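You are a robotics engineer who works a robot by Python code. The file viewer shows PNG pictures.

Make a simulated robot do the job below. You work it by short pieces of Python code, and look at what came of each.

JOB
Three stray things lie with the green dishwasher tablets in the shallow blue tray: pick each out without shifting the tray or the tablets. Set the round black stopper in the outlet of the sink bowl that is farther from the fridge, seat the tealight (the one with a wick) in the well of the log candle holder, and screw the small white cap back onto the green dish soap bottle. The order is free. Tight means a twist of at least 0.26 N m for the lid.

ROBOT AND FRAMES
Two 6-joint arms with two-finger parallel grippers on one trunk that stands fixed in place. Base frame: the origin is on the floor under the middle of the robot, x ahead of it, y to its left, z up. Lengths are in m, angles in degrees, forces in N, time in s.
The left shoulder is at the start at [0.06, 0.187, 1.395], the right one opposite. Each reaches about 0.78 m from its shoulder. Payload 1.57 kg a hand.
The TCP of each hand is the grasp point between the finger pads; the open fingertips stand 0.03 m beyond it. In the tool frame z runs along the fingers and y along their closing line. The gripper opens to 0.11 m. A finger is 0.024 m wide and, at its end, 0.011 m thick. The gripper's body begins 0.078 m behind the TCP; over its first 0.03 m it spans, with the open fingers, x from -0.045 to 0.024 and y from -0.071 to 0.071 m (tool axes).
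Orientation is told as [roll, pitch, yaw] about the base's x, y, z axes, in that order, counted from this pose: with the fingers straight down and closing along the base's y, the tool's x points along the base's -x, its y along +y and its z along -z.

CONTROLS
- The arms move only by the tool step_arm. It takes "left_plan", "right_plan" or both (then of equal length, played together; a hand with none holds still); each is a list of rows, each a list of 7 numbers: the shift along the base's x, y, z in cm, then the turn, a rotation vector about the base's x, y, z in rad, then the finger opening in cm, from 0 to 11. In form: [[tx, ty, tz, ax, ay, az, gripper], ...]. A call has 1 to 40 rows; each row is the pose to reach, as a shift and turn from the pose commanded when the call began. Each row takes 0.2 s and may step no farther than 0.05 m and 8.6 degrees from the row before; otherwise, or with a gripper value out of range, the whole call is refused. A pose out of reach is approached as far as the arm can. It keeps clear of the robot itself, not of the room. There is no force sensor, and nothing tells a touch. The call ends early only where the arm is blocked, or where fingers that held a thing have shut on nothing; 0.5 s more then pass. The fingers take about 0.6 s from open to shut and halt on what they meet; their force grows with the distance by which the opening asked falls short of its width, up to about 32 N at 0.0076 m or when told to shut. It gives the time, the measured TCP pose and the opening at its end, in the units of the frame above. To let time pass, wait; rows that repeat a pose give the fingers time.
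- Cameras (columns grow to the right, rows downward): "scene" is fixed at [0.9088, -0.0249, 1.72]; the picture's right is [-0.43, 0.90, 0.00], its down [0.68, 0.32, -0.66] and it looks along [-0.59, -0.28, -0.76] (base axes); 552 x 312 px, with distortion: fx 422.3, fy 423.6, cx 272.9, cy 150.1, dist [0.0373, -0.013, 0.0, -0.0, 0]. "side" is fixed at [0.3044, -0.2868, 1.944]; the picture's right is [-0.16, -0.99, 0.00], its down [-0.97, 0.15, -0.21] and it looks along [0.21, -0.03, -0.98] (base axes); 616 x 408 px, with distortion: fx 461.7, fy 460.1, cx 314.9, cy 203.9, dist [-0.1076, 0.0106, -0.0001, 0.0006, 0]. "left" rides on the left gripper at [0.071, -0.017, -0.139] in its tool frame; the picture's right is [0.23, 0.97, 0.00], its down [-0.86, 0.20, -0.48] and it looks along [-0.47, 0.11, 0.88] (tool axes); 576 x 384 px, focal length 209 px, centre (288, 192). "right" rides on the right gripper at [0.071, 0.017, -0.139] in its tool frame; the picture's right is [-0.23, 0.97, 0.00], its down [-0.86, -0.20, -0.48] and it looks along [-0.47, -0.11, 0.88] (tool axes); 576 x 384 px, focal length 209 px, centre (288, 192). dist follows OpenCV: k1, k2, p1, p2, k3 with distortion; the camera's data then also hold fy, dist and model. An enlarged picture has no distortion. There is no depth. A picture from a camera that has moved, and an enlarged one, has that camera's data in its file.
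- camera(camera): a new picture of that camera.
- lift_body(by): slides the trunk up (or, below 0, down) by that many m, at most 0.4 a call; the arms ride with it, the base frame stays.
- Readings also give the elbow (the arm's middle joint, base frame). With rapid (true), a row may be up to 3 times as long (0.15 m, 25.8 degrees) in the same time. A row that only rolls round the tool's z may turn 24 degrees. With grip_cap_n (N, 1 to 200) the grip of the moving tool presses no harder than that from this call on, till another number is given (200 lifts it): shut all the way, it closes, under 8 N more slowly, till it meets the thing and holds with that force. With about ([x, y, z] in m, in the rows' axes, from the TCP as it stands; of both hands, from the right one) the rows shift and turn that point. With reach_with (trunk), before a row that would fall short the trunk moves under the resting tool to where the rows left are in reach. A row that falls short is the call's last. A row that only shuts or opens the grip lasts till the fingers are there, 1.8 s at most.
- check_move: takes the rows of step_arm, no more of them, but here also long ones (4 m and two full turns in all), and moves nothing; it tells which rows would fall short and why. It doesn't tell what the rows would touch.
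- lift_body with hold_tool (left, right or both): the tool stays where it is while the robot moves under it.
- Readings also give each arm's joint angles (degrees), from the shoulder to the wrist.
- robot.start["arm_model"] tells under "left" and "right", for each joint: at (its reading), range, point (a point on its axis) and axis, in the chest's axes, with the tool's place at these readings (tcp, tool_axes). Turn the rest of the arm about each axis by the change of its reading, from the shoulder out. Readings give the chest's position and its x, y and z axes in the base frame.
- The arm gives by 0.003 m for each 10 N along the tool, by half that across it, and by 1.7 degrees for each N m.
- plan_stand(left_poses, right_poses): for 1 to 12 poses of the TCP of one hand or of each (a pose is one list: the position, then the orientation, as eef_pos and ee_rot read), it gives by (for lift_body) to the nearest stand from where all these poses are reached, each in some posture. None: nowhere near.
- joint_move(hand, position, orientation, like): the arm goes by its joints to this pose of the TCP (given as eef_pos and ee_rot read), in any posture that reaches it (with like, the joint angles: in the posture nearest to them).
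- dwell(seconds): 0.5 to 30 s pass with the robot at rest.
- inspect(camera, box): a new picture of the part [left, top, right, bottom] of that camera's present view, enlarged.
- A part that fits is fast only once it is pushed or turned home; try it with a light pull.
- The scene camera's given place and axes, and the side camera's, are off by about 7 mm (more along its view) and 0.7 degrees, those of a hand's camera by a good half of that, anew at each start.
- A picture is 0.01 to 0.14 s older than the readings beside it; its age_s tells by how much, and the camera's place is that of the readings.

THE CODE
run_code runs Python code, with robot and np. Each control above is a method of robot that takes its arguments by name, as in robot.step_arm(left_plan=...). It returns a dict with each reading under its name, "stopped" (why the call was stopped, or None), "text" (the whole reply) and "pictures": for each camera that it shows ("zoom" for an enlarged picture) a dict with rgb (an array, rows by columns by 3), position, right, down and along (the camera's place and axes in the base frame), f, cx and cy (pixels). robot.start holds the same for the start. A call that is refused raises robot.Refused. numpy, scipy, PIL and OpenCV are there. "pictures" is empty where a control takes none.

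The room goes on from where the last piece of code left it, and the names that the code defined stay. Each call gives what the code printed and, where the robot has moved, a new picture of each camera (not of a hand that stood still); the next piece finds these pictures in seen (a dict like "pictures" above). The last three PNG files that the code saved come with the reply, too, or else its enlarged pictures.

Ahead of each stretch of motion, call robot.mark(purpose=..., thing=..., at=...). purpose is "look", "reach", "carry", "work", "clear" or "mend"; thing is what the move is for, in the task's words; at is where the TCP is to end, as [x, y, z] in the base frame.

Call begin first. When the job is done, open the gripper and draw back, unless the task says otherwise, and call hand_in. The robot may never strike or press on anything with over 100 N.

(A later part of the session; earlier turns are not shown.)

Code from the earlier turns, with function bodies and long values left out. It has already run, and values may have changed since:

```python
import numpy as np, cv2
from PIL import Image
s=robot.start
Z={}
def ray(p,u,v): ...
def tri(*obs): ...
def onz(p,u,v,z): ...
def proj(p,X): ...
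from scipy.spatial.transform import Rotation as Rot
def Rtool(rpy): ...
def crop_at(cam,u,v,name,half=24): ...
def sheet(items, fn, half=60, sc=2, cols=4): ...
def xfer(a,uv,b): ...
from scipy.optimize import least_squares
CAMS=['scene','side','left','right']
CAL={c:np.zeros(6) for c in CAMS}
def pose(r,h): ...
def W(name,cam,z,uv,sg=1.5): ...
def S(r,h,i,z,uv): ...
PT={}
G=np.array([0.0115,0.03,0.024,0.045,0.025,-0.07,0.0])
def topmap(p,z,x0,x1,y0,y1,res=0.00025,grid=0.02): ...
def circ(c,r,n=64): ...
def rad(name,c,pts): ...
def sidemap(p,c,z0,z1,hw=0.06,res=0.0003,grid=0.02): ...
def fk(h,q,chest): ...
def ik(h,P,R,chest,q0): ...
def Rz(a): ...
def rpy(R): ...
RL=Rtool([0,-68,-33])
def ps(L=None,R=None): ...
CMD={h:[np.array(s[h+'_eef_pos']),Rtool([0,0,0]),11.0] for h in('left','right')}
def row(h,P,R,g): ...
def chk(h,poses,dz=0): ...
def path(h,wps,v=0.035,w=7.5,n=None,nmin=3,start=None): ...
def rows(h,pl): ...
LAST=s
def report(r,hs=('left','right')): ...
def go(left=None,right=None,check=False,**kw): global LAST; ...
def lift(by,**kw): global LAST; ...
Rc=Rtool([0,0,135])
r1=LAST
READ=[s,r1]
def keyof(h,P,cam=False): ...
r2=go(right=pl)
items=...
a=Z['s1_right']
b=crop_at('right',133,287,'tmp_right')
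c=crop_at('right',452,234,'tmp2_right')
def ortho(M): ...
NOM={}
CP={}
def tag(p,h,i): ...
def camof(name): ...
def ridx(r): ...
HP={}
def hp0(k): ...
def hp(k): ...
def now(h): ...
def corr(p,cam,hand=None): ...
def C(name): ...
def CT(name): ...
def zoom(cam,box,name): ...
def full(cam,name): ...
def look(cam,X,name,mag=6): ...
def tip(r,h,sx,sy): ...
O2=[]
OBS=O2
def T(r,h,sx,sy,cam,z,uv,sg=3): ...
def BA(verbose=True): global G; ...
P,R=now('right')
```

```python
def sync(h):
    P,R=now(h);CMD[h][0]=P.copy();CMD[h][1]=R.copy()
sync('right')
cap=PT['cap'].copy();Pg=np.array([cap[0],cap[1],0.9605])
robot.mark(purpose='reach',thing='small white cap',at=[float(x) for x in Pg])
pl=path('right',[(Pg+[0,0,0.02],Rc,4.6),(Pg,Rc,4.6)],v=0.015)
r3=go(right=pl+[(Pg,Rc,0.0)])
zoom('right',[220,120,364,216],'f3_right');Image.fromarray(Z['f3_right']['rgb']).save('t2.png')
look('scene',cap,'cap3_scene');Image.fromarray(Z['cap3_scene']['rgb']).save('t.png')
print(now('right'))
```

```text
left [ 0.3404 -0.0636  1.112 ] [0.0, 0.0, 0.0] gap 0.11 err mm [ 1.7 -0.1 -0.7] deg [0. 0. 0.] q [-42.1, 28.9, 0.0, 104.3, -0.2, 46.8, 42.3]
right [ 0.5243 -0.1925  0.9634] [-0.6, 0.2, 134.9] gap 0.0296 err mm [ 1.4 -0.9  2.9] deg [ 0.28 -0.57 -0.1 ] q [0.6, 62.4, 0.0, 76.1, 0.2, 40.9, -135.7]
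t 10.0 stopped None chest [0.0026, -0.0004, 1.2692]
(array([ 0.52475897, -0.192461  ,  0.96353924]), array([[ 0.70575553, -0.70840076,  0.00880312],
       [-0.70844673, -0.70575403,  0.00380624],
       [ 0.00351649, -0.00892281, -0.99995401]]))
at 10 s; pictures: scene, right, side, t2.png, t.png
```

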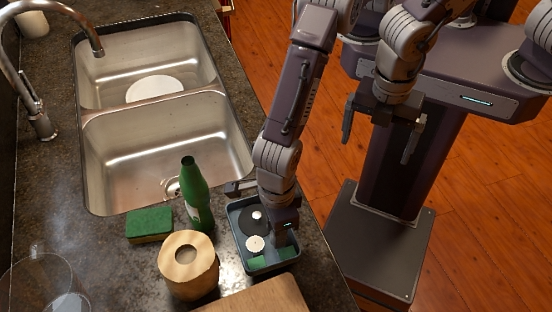

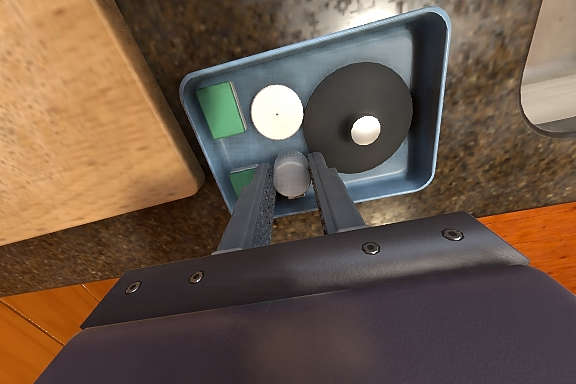

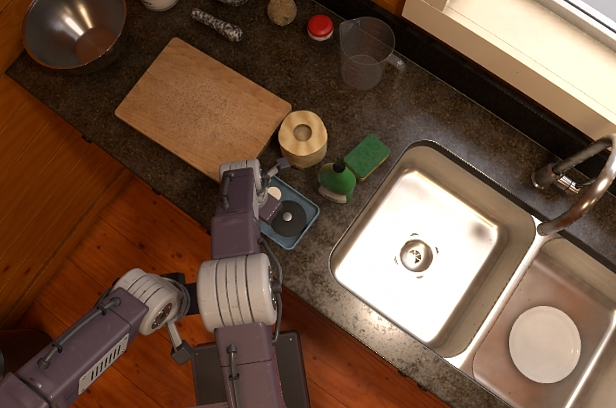

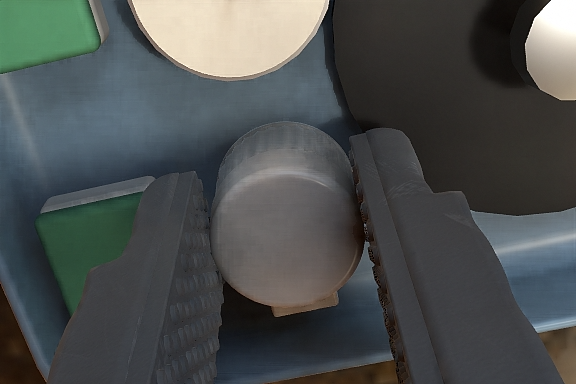

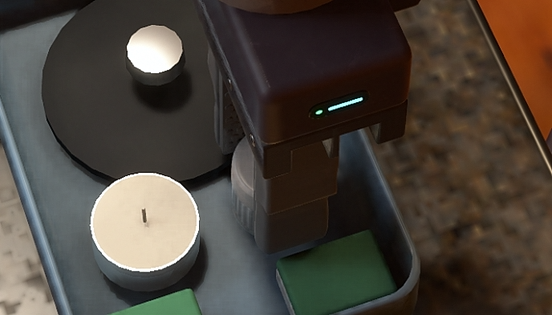

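```python
print('cap in tool',onz(CT('f3_right'),287,238,0.019))
items=[look('right',PT['wick'],'wick3_right'),look('right',PT['knob'],'knob3_right')]
sheet(items,'sheet.png',half=180,sc=1,cols=2)
m=PT['mouth'].copy()
sync('left')
PL=np.array([m[0],m[1],1.026])-0.010*RL[:,2]
Rb=Rtool([0,0,142])
Pab=np.array([m[0],m[1],1.117+0.049+0.014])
plR=path('right',[(Pg+[0,0,0.04],Rc,0),([0.527,-0.215,1.13],Rc,0),([0.538,-0.30,1.183],Rb,0),(Pab,Rb,0)],v=0.032)
plL=[tuple(CMD['left'])]*5+path('left',[([0.42,-0.17,1.075],Rtool([0,-42,-14]),10.4),(PL-0.065*RL[:,2],RL,10.0)],v=0.03,w=5)
def sim(h,pl,show=True):
    q=LAST[h+'_joint angles'];ch=np.array(LAST['chest position']);out=[]
    for P,R,g in pl:
        q,e=ik(h,P,R,ch,q);p,r,pts=fk(h,q,ch)
        segs=[(pts[1],pts[3]),(pts[3],pts[4]),(pts[4],pts[5]),(pts[5],P+R@[0,0,.03]),(P+R@[0,0,-.15],P+R@(NOM[h][0]+[.02,0,-.01])),(P+R@[0,-.06,-.09],P+R@[0,.06,-.09])]
        out.append(np.vstack([np.linspace(a,b,12) for a,b in segs]))
        if show: print(P.round(3),q.round(0),round(e,2))
    return out
a=sim('left',plL);b=sim('right',plR)
b+=[b[-1]]*(len(a)-len(b))
from scipy.spatial.distance import cdist
print([round(cdist(x,y).min(),3) for x,y in zip(a,b)])
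print(go(left=plL,right=plR,check=True))
```

```text
cap in tool [-2.00979312e-03  4.10533277e-05  1.90000000e-02]
[ 0.34  -0.064  1.112] [-42.  29.   0. 104.  -0.  47.  42.] 0.0
[ 0.34  -0.064  1.112] [-42.  29.   0. 104.  -0.  47.  42.] 0.0
[ 0.34  -0.064  1.112] [-42.  29.   0. 104.  -0.  47.  42.] 0.0
[ 0.34  -0.064  1.112] [-42.  29.   0. 104.  -0.  47.  42.] 0.0
[ 0.34  -0.064  1.112] [-42.  29.   0. 104.  -0.  47.  42.] 0.0
[ 0.342 -0.065  1.111] [-42.  29.   0. 104.  -1.  46.  43.] 0.0
[ 0.348 -0.069  1.108] [-44.  29.   0. 106.  -4.  42.  45.] 0.0
[ 0.355 -0.076  1.104] [-45.  29.   0. 107.  -9.  37.  49.] 0.0
[ 0.363 -0.084  1.1  ] [-47.  30.   0. 109. -15.  33.  54.] 0.0
[ 0.371 -0.094  1.096] [-49.  31.   0. 109. -23.  29.  62.] 0.0
[ 0.379 -0.105  1.092] [-50.  32.   0. 110. -33.  25.  72.] 0.0
[ 0.387 -0.117  1.088] [-52.  33.   0. 110. -46.  23.  84.] 0.0
[ 0.396 -0.13   1.085] [-54.  36.   0. 110. -60.  23.  98.] 0.0
[ 0.404 -0.143  1.081] [-55.  38.   0. 109. -74.  23. 111.] 0.0
[ 0.413 -0.158  1.078] [-57.  41.   0. 108. -86.  25. 123.] 0.0
[ 0.421 -0.172  1.074] [-58.  44.   0. 106. -96.  28. 132.] 0.0
[ 0.43  -0.189  1.071] [ -58.   46.    0.  104. -107.   29.  140.] 0.0
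[ 0.439 -0.208  1.068] [ -58.   50.    0.  102. -115.   31.  146.] 0.0
[ 0.448 -0.228  1.065] [ -59.   53.    0.   98. -122.   33.  151.] 0.0
[ 0.458 -0.251  1.062] [ -59.   57.    0.   94. -127.   35.  153.] 0.0
[ 0.467 -0.275  1.059] [ -59.   61.    0.   88. -131.   37.  155.] 0.0
[ 0.477 -0.301  1.057] [ -59.   66.    0.   81. -135.   37.  155.] 0.0
[ 0.484 -0.32   1.055] [ -59.   70.    0.   74. -137.   37.  155.] 0.0
[ 0.486 -0.327  1.054] [ -59.   72.    0.   72. -138.   37.  154.] 0.0
[ 0.523 -0.192  0.968] [   1.   62.    0.   76.    0.   42. -136.] 0.0
[ 0.523 -0.192  0.989] [   1.   59.    0.   77.    0.   44. -136.] 0.0
[ 0.523 -0.192  1.017] [   1.   55.    0.   77.    0.   47. -136.] 0.0
[ 0.523 -0.195  1.047] [   1.   52.    0.   77.    0.   51. -136.] 0.0
[ 0.524 -0.2    1.078] [   2.   49.    0.   76.    0.   56. -137.] 0.0
[ 0.526 -0.206  1.105] [   2.   46.    0.   73.    0.   60. -138.] 0.0
[ 0.527 -0.214  1.128] [   3.   45.    0.   71.    0.   64. -138.] 0.0
[ 0.529 -0.228  1.148] [   5.   44.    0.   67.    0.   69. -142.] 0.0
[ 0.532 -0.253  1.167] [   8.   45.    0.   62.    0.   73. -147.] 0.0
[ 0.536 -0.281  1.18 ] [  11.   47.    0.   55.    0.   78. -152.] 0.0
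[ 0.539 -0.308  1.183] [  14.   50.    0.   49.    0.   82. -156.] 0.0
[ 0.542 -0.336  1.182] [  17.   54.    0.   41.    0.   85. -159.] 0.0
[ 0.544 -0.357  1.181] [  20.   58.    0.   32.    0.   90. -162.] 0.0
[ 0.545 -0.365  1.18 ] [  20.   60.    0.   28.    0.   92. -162.] 0.0
[np.float64(0.126), np.float64(0.128), np.float64(0.132), np.float64(0.139), np.float64(0.148), np.float64(0.158), np.float64(0.166), np.float64(0.168), np.float64(0.17), np.float64(0.169), np.float64(0.167), np.float64(0.163), np.float64(0.158), np.float64(0.151), np.float64(0.145), np.float64(0.141), np.float64(0.141), np.float64(0.14), np.float64(0.138), np.float64(0.136), np.float64(0.134), np.float64(0.126), np.float64(0.117), np.float64(0.115)]
(24, 'every row is in reach')
at 10 s; pictures: scene, side, sheet.png
```

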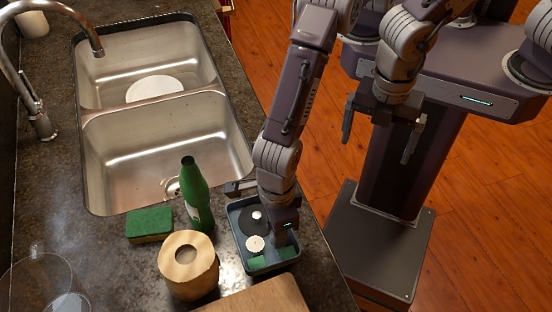

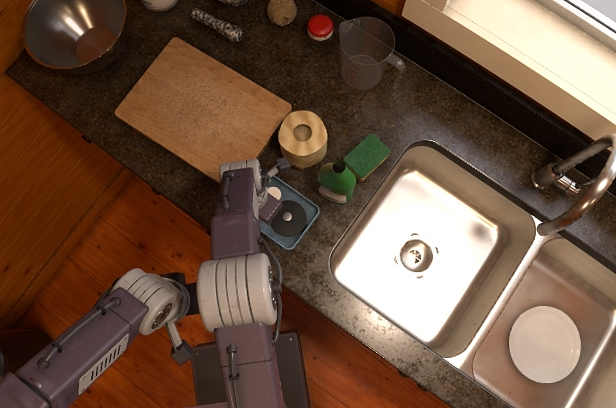

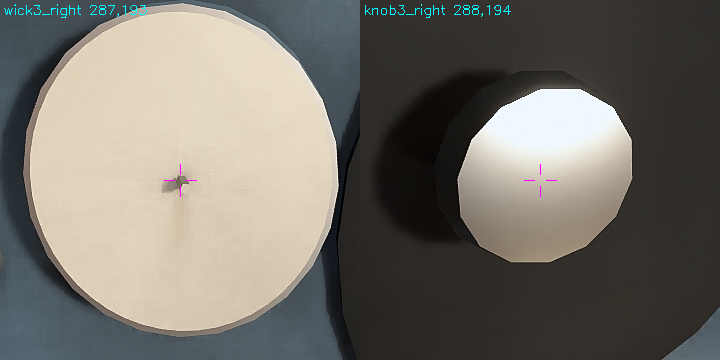

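```python
W('wick','right','wick3_right',(287.5,188),4);W('knob','right','knob3_right',(293.3,189.8),2)
robot.mark(purpose='carry',thing='small white cap',at=[float(x) for x in Pab])
r4=go(left=plL,right=plR)
items=[look('scene',m,'m4_scene'),look('right',m,'m4_right',4)]
Image.fromarray(Z['m4_scene']['rgb']).save('a.png');Image.fromarray(Z['m4_right']['rgb']).save('b.png')
```

```text
left [ 0.4851 -0.3235  1.0547] [-0.4, -67.9, -32.8] gap 0.1009 err mm [-1.4  3.4  0.6] deg [-0.07  0.17 -0.17] q [-58.7, 70.5, 0.0, 74.6, -139.8, 38.3, 156.8]
right [ 0.547  -0.3684  1.18  ] [-0.2, 0.1, 142.1] gap 0.0296 err mm [ 2.2 -3.6  0. ] deg [ 0.1 -0.2  0.1] q [20.3, 61.5, 0.0, 25.2, 0.1, 93.1, -162.4]
t 15.8 stopped None chest [0.0018, -0.0024, 1.2702]
at 16 s; pictures: scene, right, left, side, a.png, b.png
```

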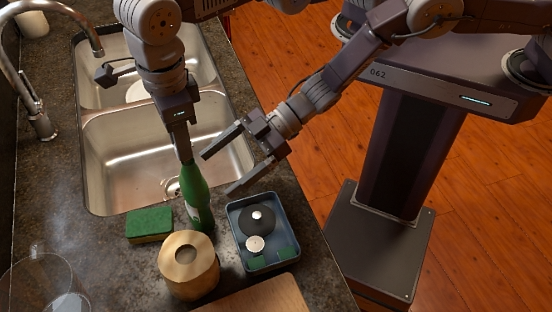

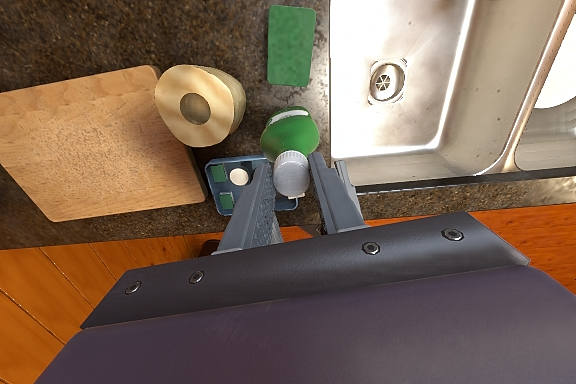

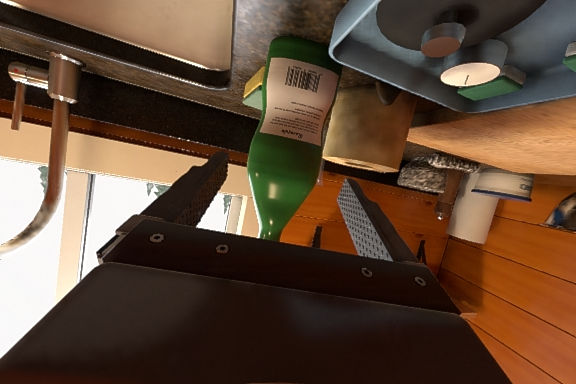

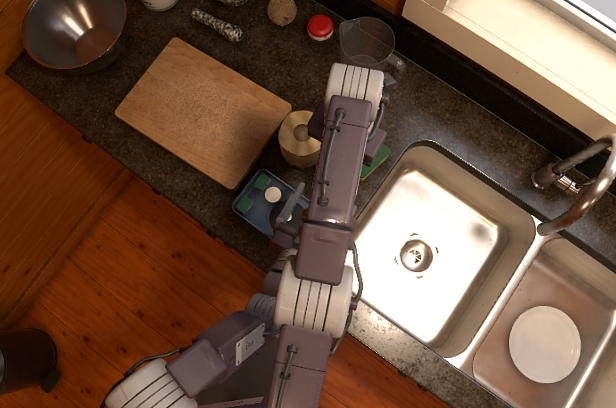

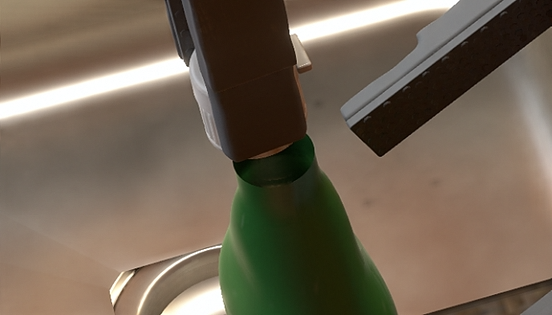

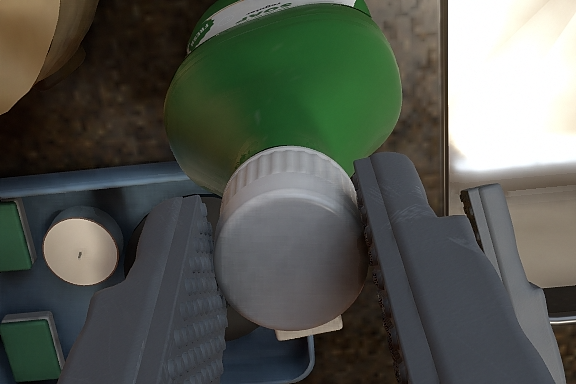

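```python
print('cap in tool',onz(CT('m4_right'),291,262,0.019))
items=[look('right',PT['well'],'well4_right'),look('right',PT['wick'],'wick4_right'),look('right',PT['drain'],'drain4_right'),look('left',PT['wick'],'wick4_left',4),look('left',PT['knob'],'knob4_left',4),look('left',PT['well'],'well4_left')]
sheet(items,'sheet.png',half=160,sc=1,cols=3)
zoom('left',[130,30,450,245],'bottle4_left')
Image.fromarray(sidemap(C('bottle4_left'),m,0.89,1.13,grid=0.01)).save('a.png')
items=[(Z['m4_scene'],proj(C('m4_scene'),tip(r4,'left',1,-1)),'l+-'),(Z['m4_scene'],proj(C('m4_scene'),tip(r4,'left',-1,-1)),'l--'),(Z['m4_right'],proj(C('m4_right'),tip(r4,'left',-1,-1)),'l--')]+items[1:3]
sheet(items,'b.png',half=40,sc=3,cols=5)
```

```text
cap in tool [-2.00979312e-03  4.10533277e-05  1.90000000e-02]
at 16 s; pictures: sheet.png, a.png, b.png
```

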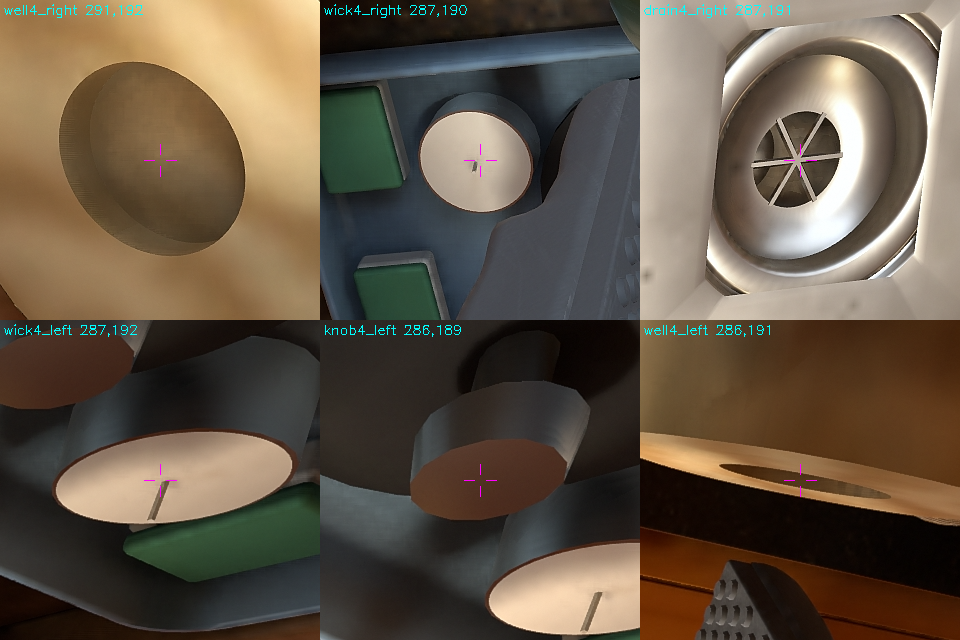

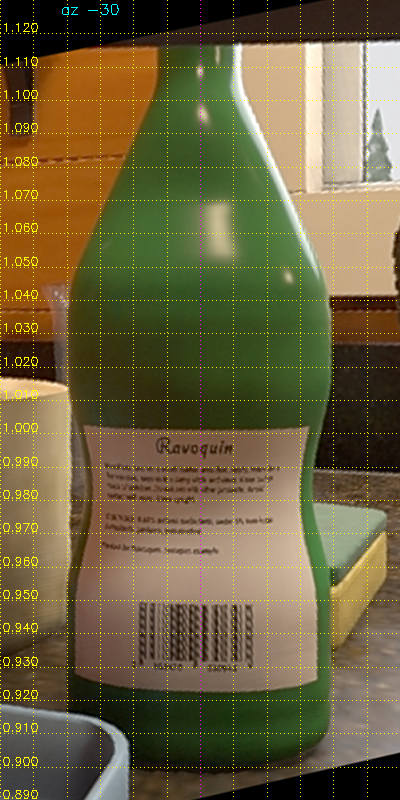

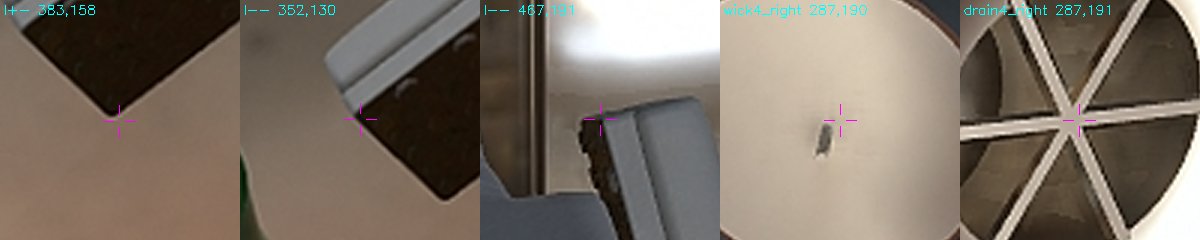

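```python
W('wick','right','wick4_right',(282.5,191.5),2);W('drain','right','drain4_right',(283.7,191.5));W('well','right','well4_right',(282.5,190.5),3)
W('wick','left','wick4_left',(292,193),2);W('knob','left','knob4_left',(294,190),3);W('well','left','well4_left',(288,193),3)
T(r4,'left',1,-1,'scene','m4_scene',(380.7,157));T(r4,'left',-1,-1,'scene','m4_scene',(350,129));T(r4,'left',-1,-1,'right','m4_right',(468,190))
BA()
m=PT['mouth'].copy();sync('left')
PL=np.array([m[0],m[1],1.029])-0.008*RL[:,2]
robot.mark(purpose='reach',thing='green dish soap bottle',at=[float(x) for x in PL])
pl=path('left',[(PL,RL,9.4)],v=0.02)
print(go(left=pl,check=True))
r5=go(left=pl)
zoom('left',[130,10,450,225],'bottle5_left')
Image.fromarray(sidemap(C('bottle5_left'),m,0.93,1.10,grid=0.01,res=0.0002)).save('a.png')
P,R=now('left');print('bottle axis in tool',R.T@(np.array([m[0],m[1],1.029])-P))
```

```text
scene [  4.7   5.5 -16.7] [-0.81  0.12 -0.07] sd [1.7 2.6 1.9] [0.16 0.11 0.1 ]
side [-1.6  0.8  0.2] [ 0.24 -0.29  0.09] sd [1.9 2.2 3.4] [0.12 0.1  0.12]
left [ 2.9 -4.2 -1.5] [ 0.09 -0.34  0.35] sd [0.3 0.5 0.7] [0.11 0.09 0.09]
right [-3.5 -1.  11.3] [-0.31  0.24 -0.12] sd [0.3 0.5 0.7] [0.1  0.08 0.08]
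G [ 0.0116  0.03    0.0227  0.0465  0.0255 -0.0862  0.0008]
boltL [0.1916 0.1713 0.2394] [1.9 1.9 5.4]
boltR [ 0.1912 -0.1707  0.2395] [1.8 1.  5.4]
cap [ 0.523  -0.1916  0.9449] [0.7 0.7 1.8]
drain [ 0.3859 -0.5687  0.6785] [0.8 1.3 2.2]
knob [ 0.5002 -0.2491  0.9442] [0.5 0.4 0.9]
mouth [ 0.5449 -0.3646  1.1175] [0.6 0.7 1. ]
well [ 0.6653 -0.3108  1.0072] [0.7 0.6 1.1]
wick [ 0.5577 -0.2246  0.9333] [0.5 0.5 1. ]
('left', 1) [ 0.3385 -0.0635  1.1124] vs ee [ 0.1  0.2 -0.3] vs cam [-0.1 -0.2  0.2] [-0.   -0.   -0.02]
('right', 2) [ 0.5191 -0.1875  1.005 ] vs ee [0.4 1.4 0.4] vs cam [-0.8 -0.7 -0.1] [0.   0.   0.01]
('right', 3) [ 0.5248 -0.1918  0.9633] vs ee [ 0.5  0.7 -0.1] vs cam [-0.4  0.7 -0.3] [ 0. -0. -0.]
('right', 4) [ 0.5472 -0.3682  1.1804] vs ee [0.2 0.2 0.4] vs cam [-1.  -0.7 -1.2] [-0.03  0.01  0.01]
('left', 4) [ 0.4852 -0.3236  1.0539] vs ee [ 0.1 -0.1 -0.8] vs cam [-0.4 -0.9  1.1] [-0.    0.    0.01]
rms 0.20513367477555466
(6, 'every row is in reach')
left [ 0.5388 -0.3632  1.0344] [0.6, -68.3, -33.2] gap 0.0943 err mm [ 0.1 -2.6  2.4] deg [ 0.02 -0.37  0.36] q [-56.2, 89.6, 0.0, 34.5, -115.1, 24.1, 126.1]
right [ 0.5471 -0.3684  1.1803] [-0.2, 0.1, 142.1] gap 0.0296 err mm [ 2.3 -3.6  0.3] deg [ 0.1 -0.2  0.1] q [20.3, 61.3, 0.0, 25.4, 0.1, 93.0, -162.4]
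t 18.2 stopped None chest [0.002, -0.0024, 1.2702]
bottle axis in tool [0.0018192  0.00100485 0.00758955]
at 18 s; pictures: scene, left, side, a.png
```

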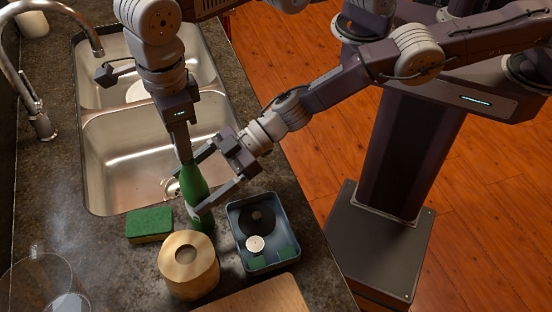

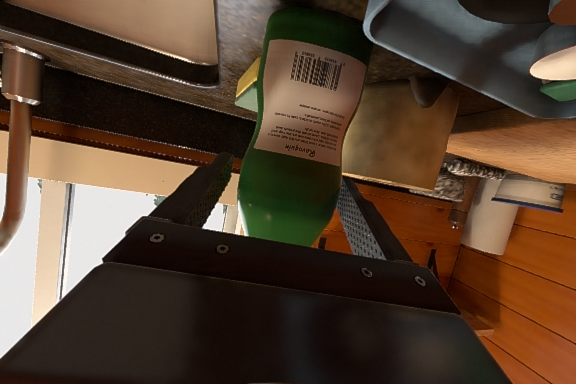

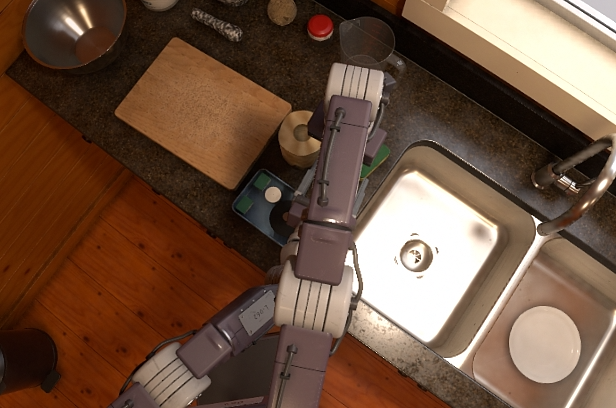

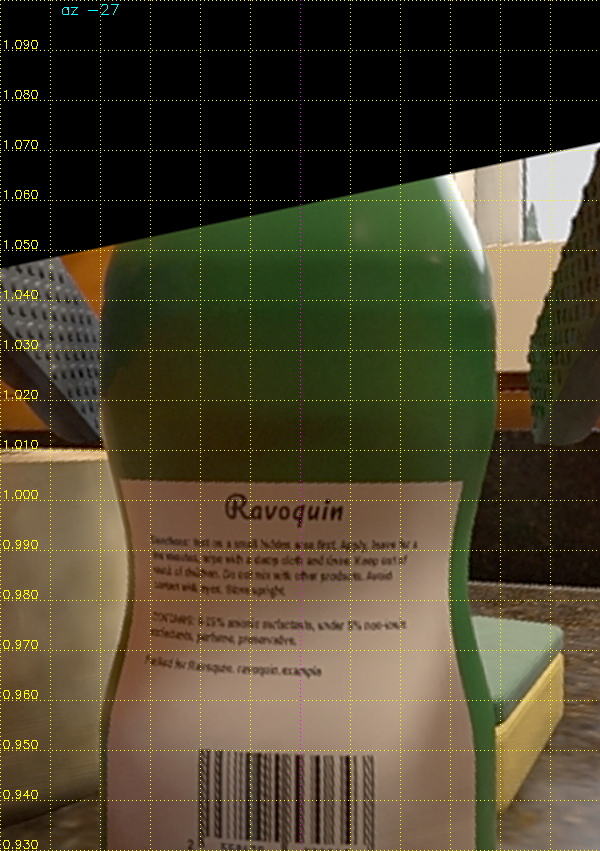

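```python
P1=PL+0.0015*RL[:,1]
r6=go(left=[(P1,RL,8.7),(P1,RL,8.2),(P1,RL,7.8),(P1,RL,7.3),(P1,RL,6.5)])
def overlay(name,curves,fn=None,sc=2,p=None,gam=1):
    p=p or C(name);im=cv2.resize(p['rgb'],None,fx=sc,fy=sc,interpolation=cv2.INTER_CUBIC)
    im=(255*(im/255)**gam).astype(np.uint8)
    cols=[(255,0,255),(0,255,255),(255,255,0),(255,0,0),(0,0,255),(0,255,0)]
    for i,cv in enumerate(curves):
        for u,v in proj(p,cv).reshape(-1,2): cv2.circle(im,(int(round(u*sc)),int(round(v*sc))),1,cols[i%6],-1)
    if fn: Image.fromarray(im).save(fn)
    return im
def tool(h,X):
    P,R=now(h);return P+np.array(X)@R.T
look('scene',m,'m6_scene');look('right',m,'m6_right',4)
ct=np.array([-0.002,0,0.019])
cs=[circ(m,.0125),tool('right',circ(ct,.0153)),tool('right',circ(ct+[0,0,.0295],.0153))]
overlay('m6_scene',cs,'a.png',gam=.7);overlay('m6_right',cs,'b.png')
print(tool('right',ct+[0,0,.0295])-m)
zoom('left',[130,10,450,260],'bottle6_left')
Image.fromarray(sidemap(C('bottle6_left'),m,0.89,1.10,grid=0.01,res=0.00025)).save('c.png')
```

```text
left [ 0.5381 -0.3616  1.0326] [0.4, -68.2, -33.0] gap 0.0771 err mm [-1.4 -2.3  0.6] deg [ 0.02 -0.25  0.37] q [-56.0, 88.8, 0.0, 36.2, -116.9, 24.3, 128.0]
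right [ 0.5472 -0.3686  1.1803] [-0.2, 0.1, 142.1] gap 0.0296 err mm [ 2.4 -3.8  0.3] deg [ 0.1 -0.2  0.1] q [20.3, 61.3, 0.0, 25.4, 0.1, 93.0, -162.4]
t 20.0 stopped None chest [0.0022, -0.0025, 1.2702]
[ 0.0014905  -0.00221014  0.01508679]
at 20 s; pictures: scene, left, side, a.png, b.png, c.png
```

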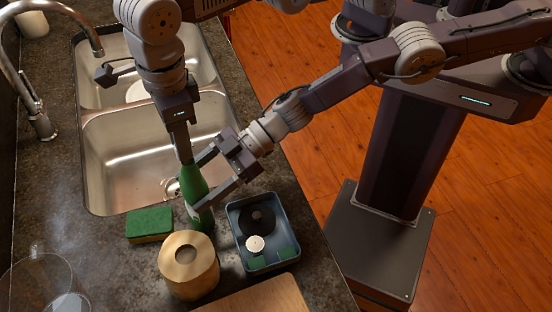

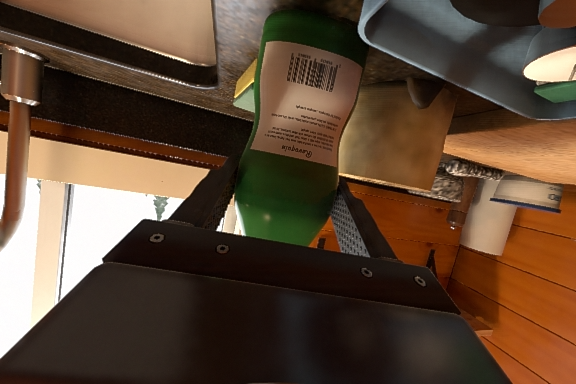

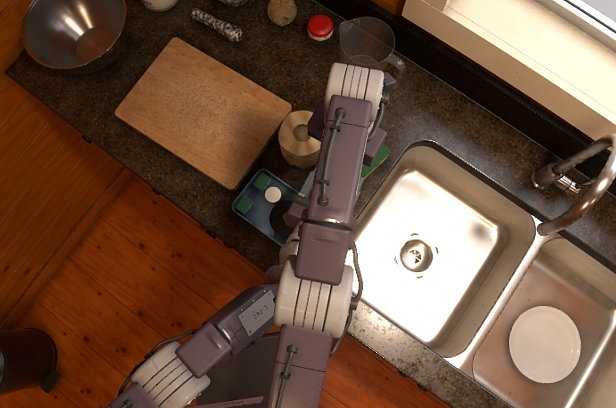

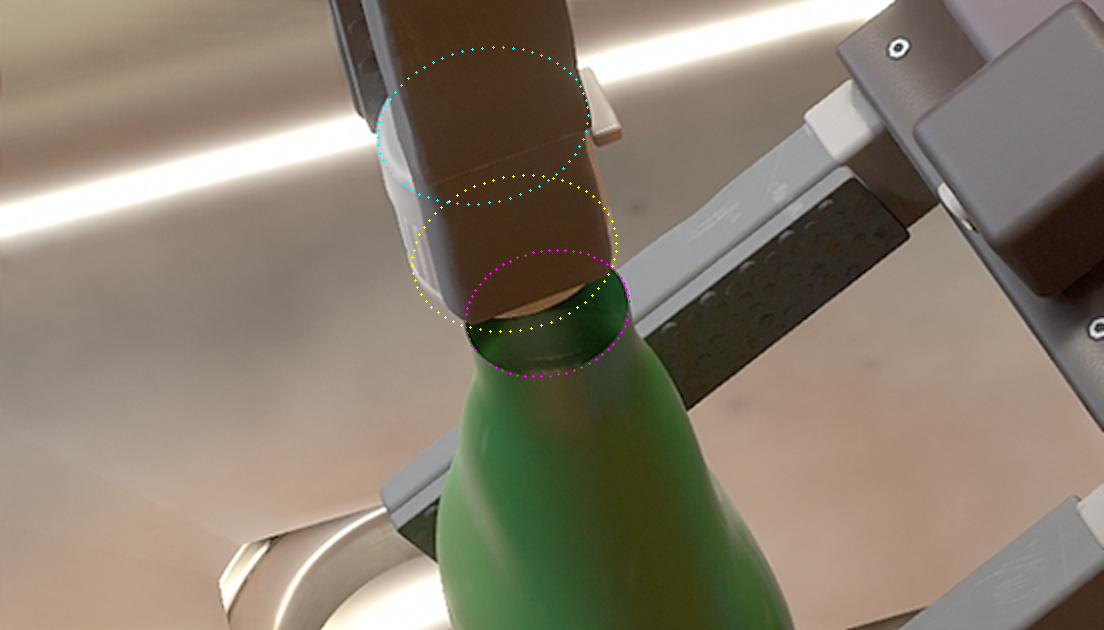

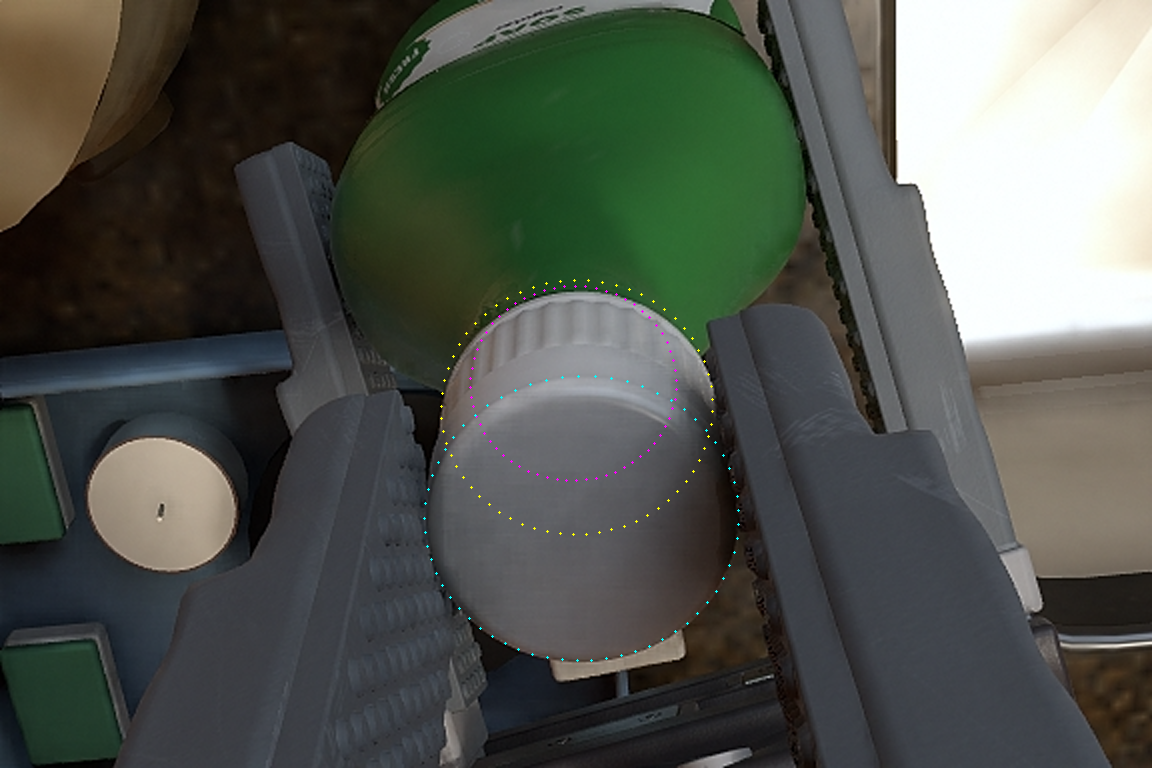

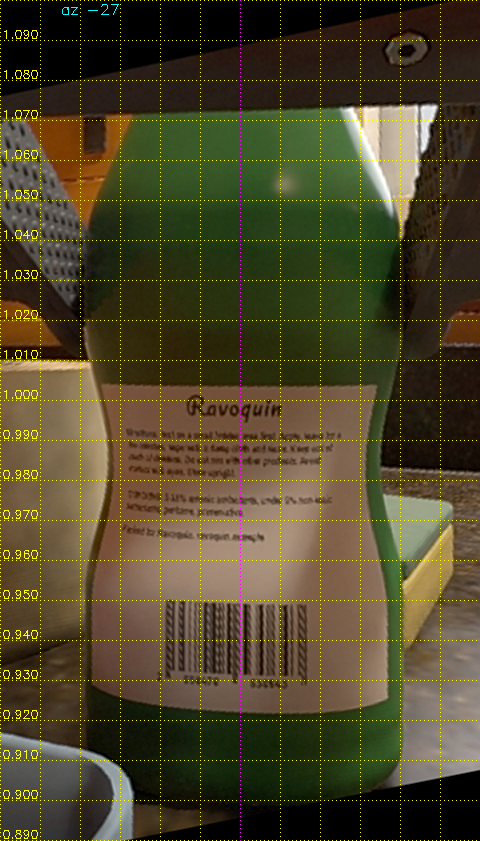

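```python
sync('right')
cb=np.array([-0.002,0,0.046])
def capP(z,R): return np.array([m[0],m[1],z])-R@cb
robot.mark(purpose='carry',thing='small white cap',at=[float(x) for x in capP(1.112,Rb)])
r7=go(right=path('right',[(capP(1.1195,Rb),Rb,0)],v=0.008))
def capview(n):
    look('scene',m,f'm{n}_scene');look('right',m,f'm{n}_right',4)
    cs=[circ(m,.0125),tool('right',circ(ct,.0153)),tool('right',circ(cb,.015))]
    overlay(f'm{n}_scene',cs,'a.png',gam=.7);overlay(f'm{n}_right',cs,'b.png')
    print('cap bottom - mouth',(tool('right',cb)-m).round(4))
capview(7)
```

```text
left [ 0.5384 -0.3613  1.0326] [-0.1, -68.2, -32.6] gap 0.0771 err mm [-1.1 -2.   0.6] deg [-0.14 -0.15  0.31] q [-56.0, 89.0, 0.0, 36.0, -117.1, 24.5, 128.5]
right [ 0.5452 -0.3645  1.1665] [-0.1, 0.4, 142.1] gap 0.0296 err mm [-1.3  1.3  1. ] deg [-0.17 -0.38  0.1 ] q [19.9, 58.0, 0.0, 35.5, -0.1, 86.0, -161.9]
t 21.2 stopped None chest [0.0019, -0.0023, 1.2702]
cap bottom - mouth [0.     0.0017 0.0029]
at 21 s; pictures: scene, right, side, a.png, b.png
```

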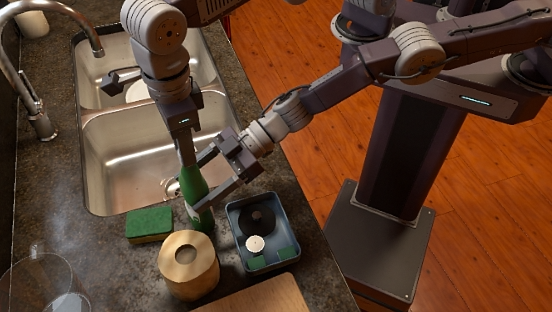

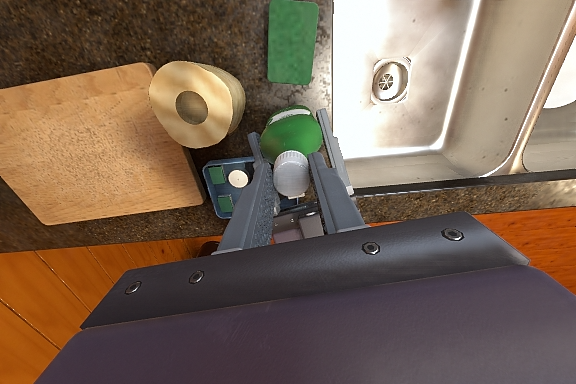

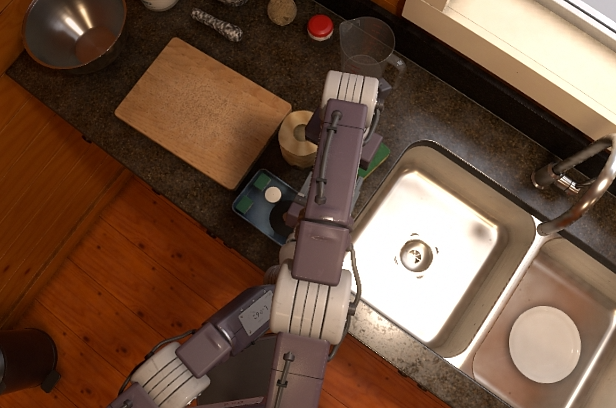

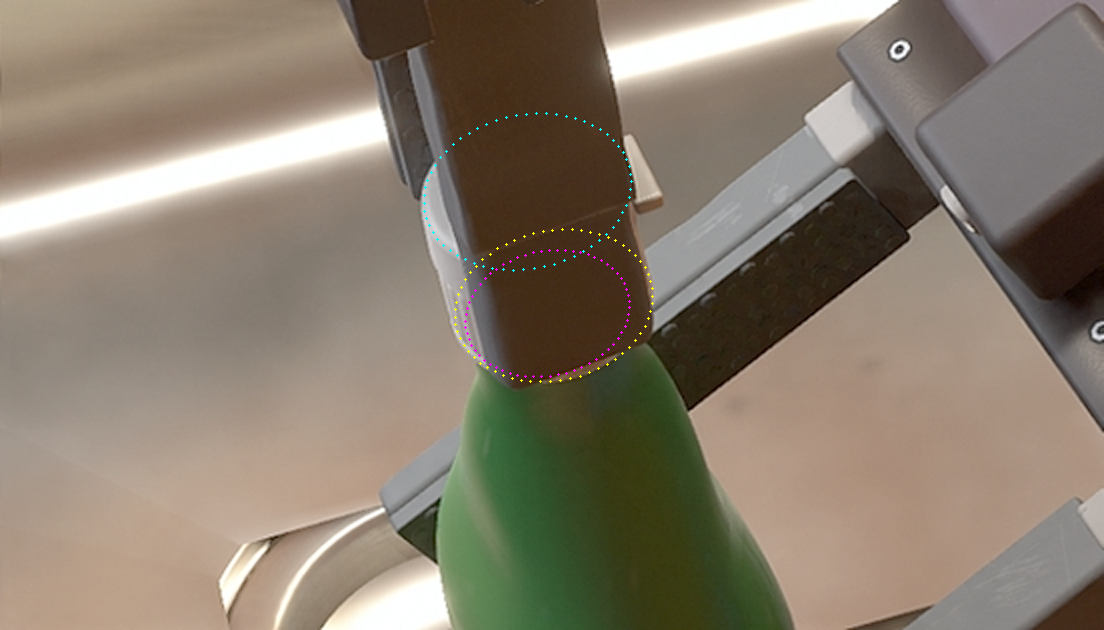

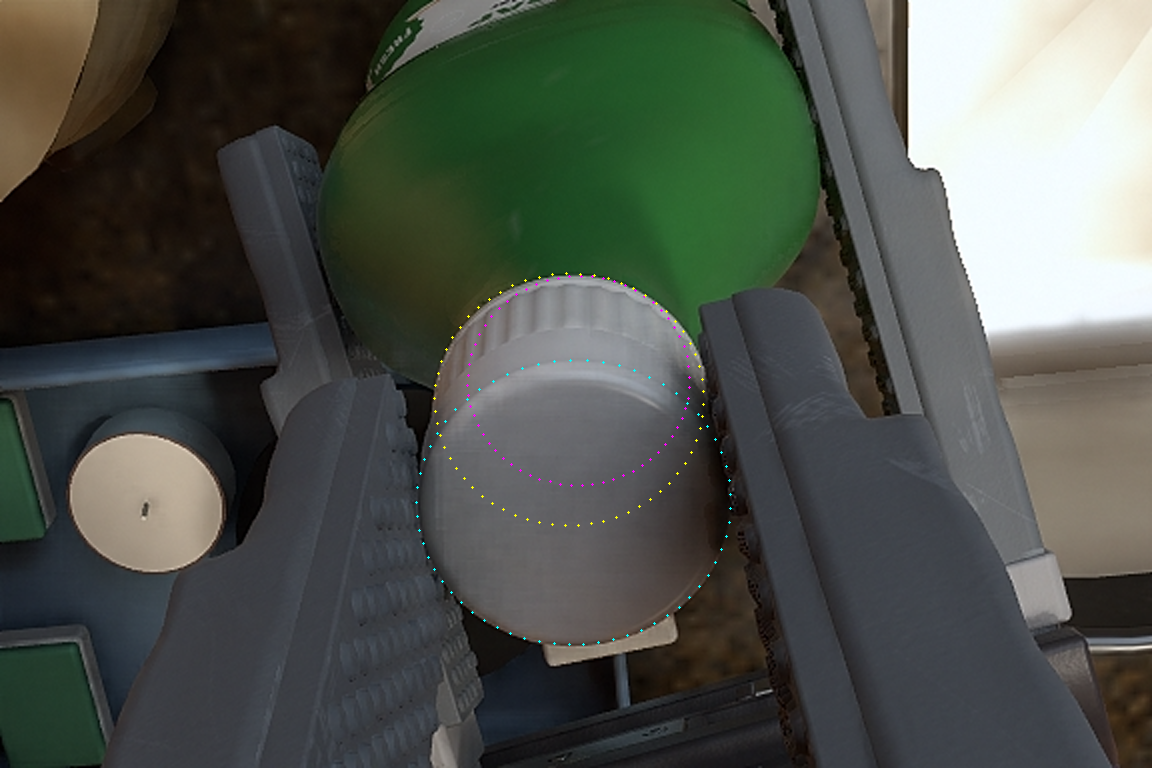

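```python
r8=go(right=path('right',[(CMD['right'][0]+[0,-0.0015,-0.009],Rb,0)],v=0.004))
capview(8);print(now('right')[0])
```

```text
left [ 0.5379 -0.3618  1.0326] [0.4, -68.3, -33.3] gap 0.0774 err mm [-1.6 -2.5  0.6] deg [-0.04 -0.33  0.07] q [-56.0, 89.2, 0.0, 35.6, -116.9, 24.4, 127.9]
right [ 0.545  -0.3663  1.1599] [-0.4, 0.3, 142.0] gap 0.0296 err mm [-1.5  1.   3.4] deg [ 0.13 -0.48  0.  ] q [20.1, 57.6, 0.0, 37.9, 0.2, 84.0, -162.2]
t 22.3 stopped None chest [0.0015, -0.0024, 1.2703]
cap bottom - mouth [-0.0003  0.0004 -0.0034]
[ 0.54580409 -0.36557181  1.16007029]
at 22 s; pictures: scene, right, side, a.png, b.png
```

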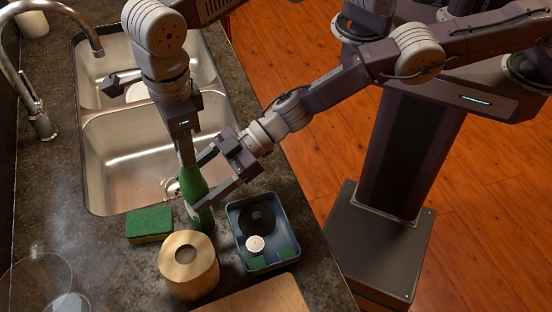

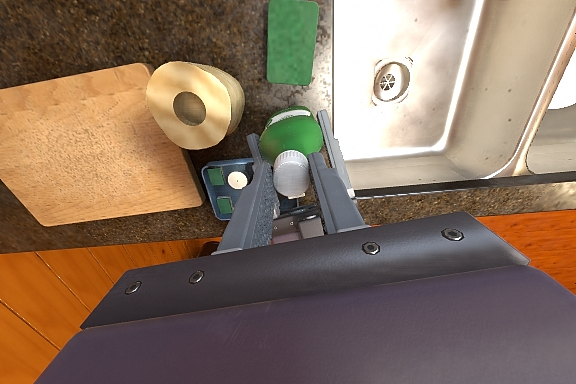

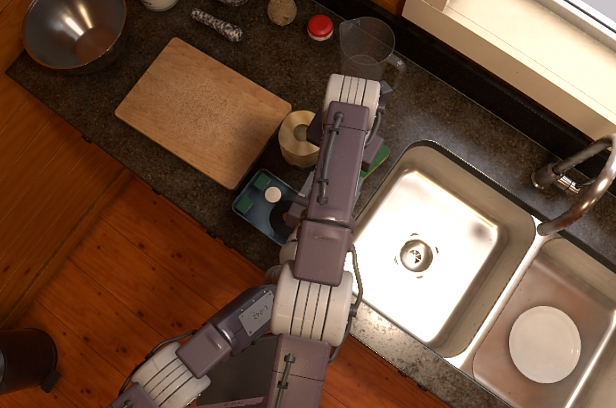

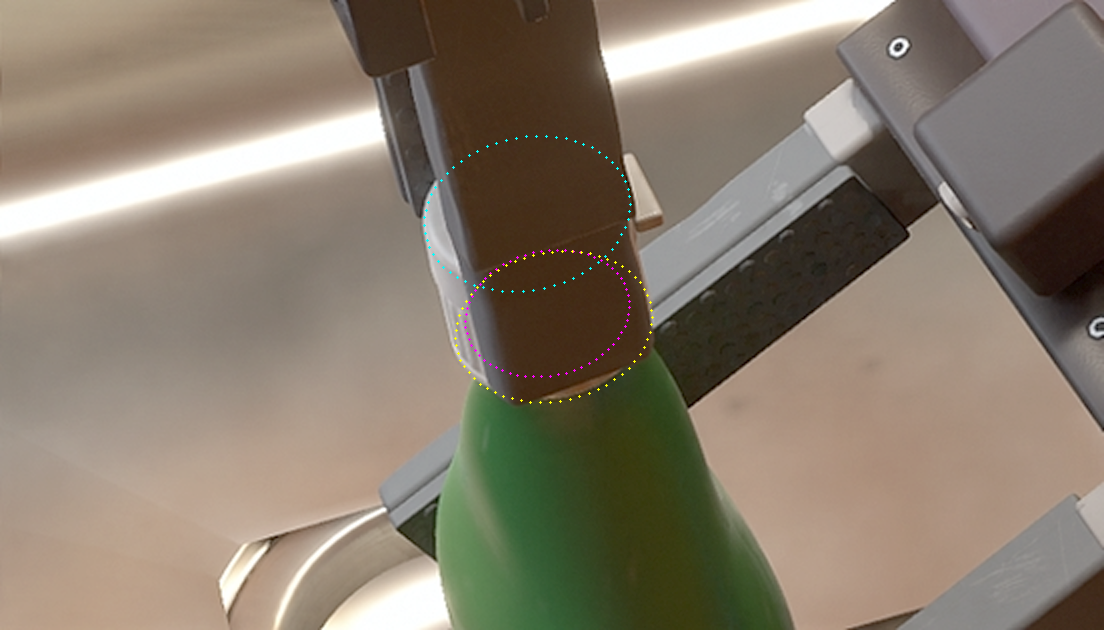

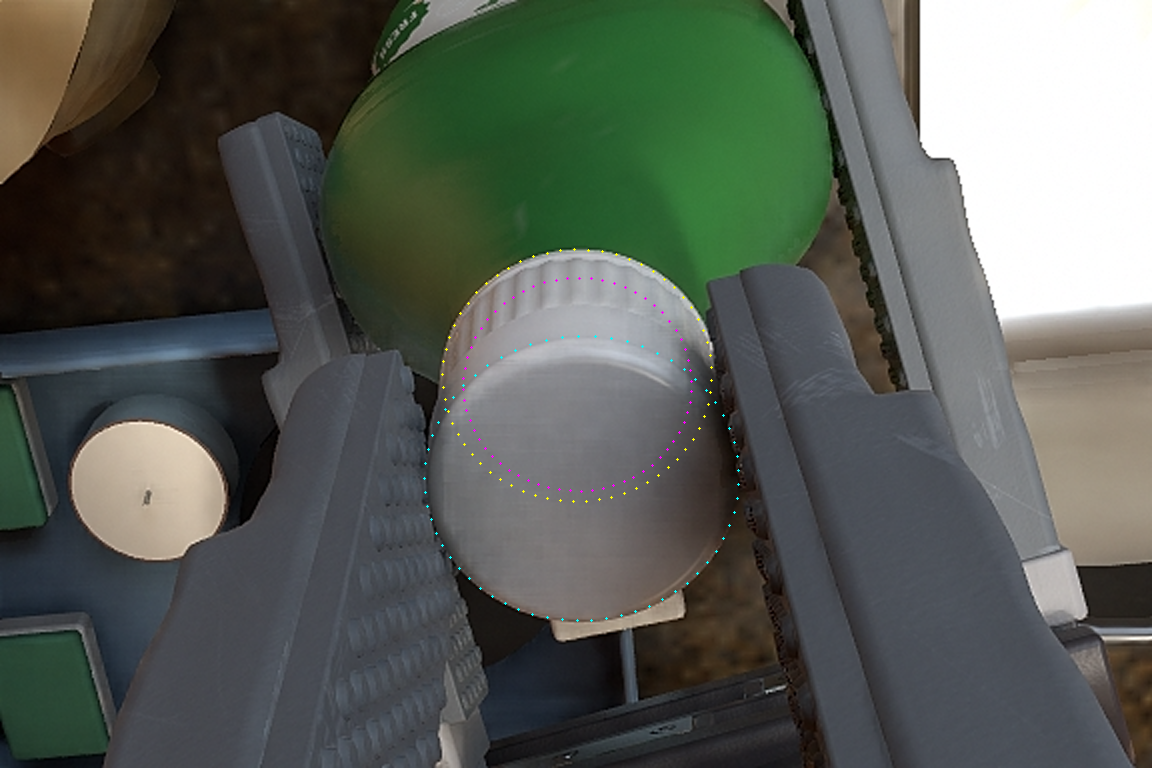

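```python
robot.mark(purpose='work',thing='small white cap',at=[float(m[0]),float(m[1]),1.156])
YAW=142.
def screw(dyaw,dz,step=18):
    global YAW
    c0=CMD['right'][0]+CMD['right'][1]@cb;R_=CMD['right'][1]
    n=max(2,int(np.ceil(abs(dyaw)/step)));pl=[]
    for i in range(1,n+1):
        R=Rz(dyaw*i/n)@R_;pl.append((c0+[0,0,dz*i/n]-R@cb,R,CMD['right'][2]))
    r=go(right=pl);YAW+=dyaw;print('yaw cmd',YAW,'now',now('right')[0].round(4));return r
r9=screw(-20,-0.003,step=7)
capview(9)
```

```text
left [ 0.5379 -0.3616  1.0326] [0.3, -68.2, -33.2] gap 0.0774 err mm [-1.6 -2.3  0.6] deg [-0.02 -0.23  0.08] q [-55.9, 89.1, 0.0, 35.8, -117.2, 24.1, 128.2]
right [ 0.5447 -0.3665  1.1597] [-0.4, 0.2, 122.0] gap 0.0296 err mm [-1.3  1.3  6.2] deg [ 0.04 -0.45  0.  ] q [20.1, 57.6, 0.0, 37.9, 0.0, 84.0, -142.1]
t 23.3 stopped None chest [0.002, -0.0016, 1.2694]
yaw cmd 122.0 now [ 0.5447 -0.3665  1.1597]
cap bottom - mouth [-0.0001 -0.0001 -0.0036]
at 23 s; pictures: scene, right, side, a.png, b.png
```

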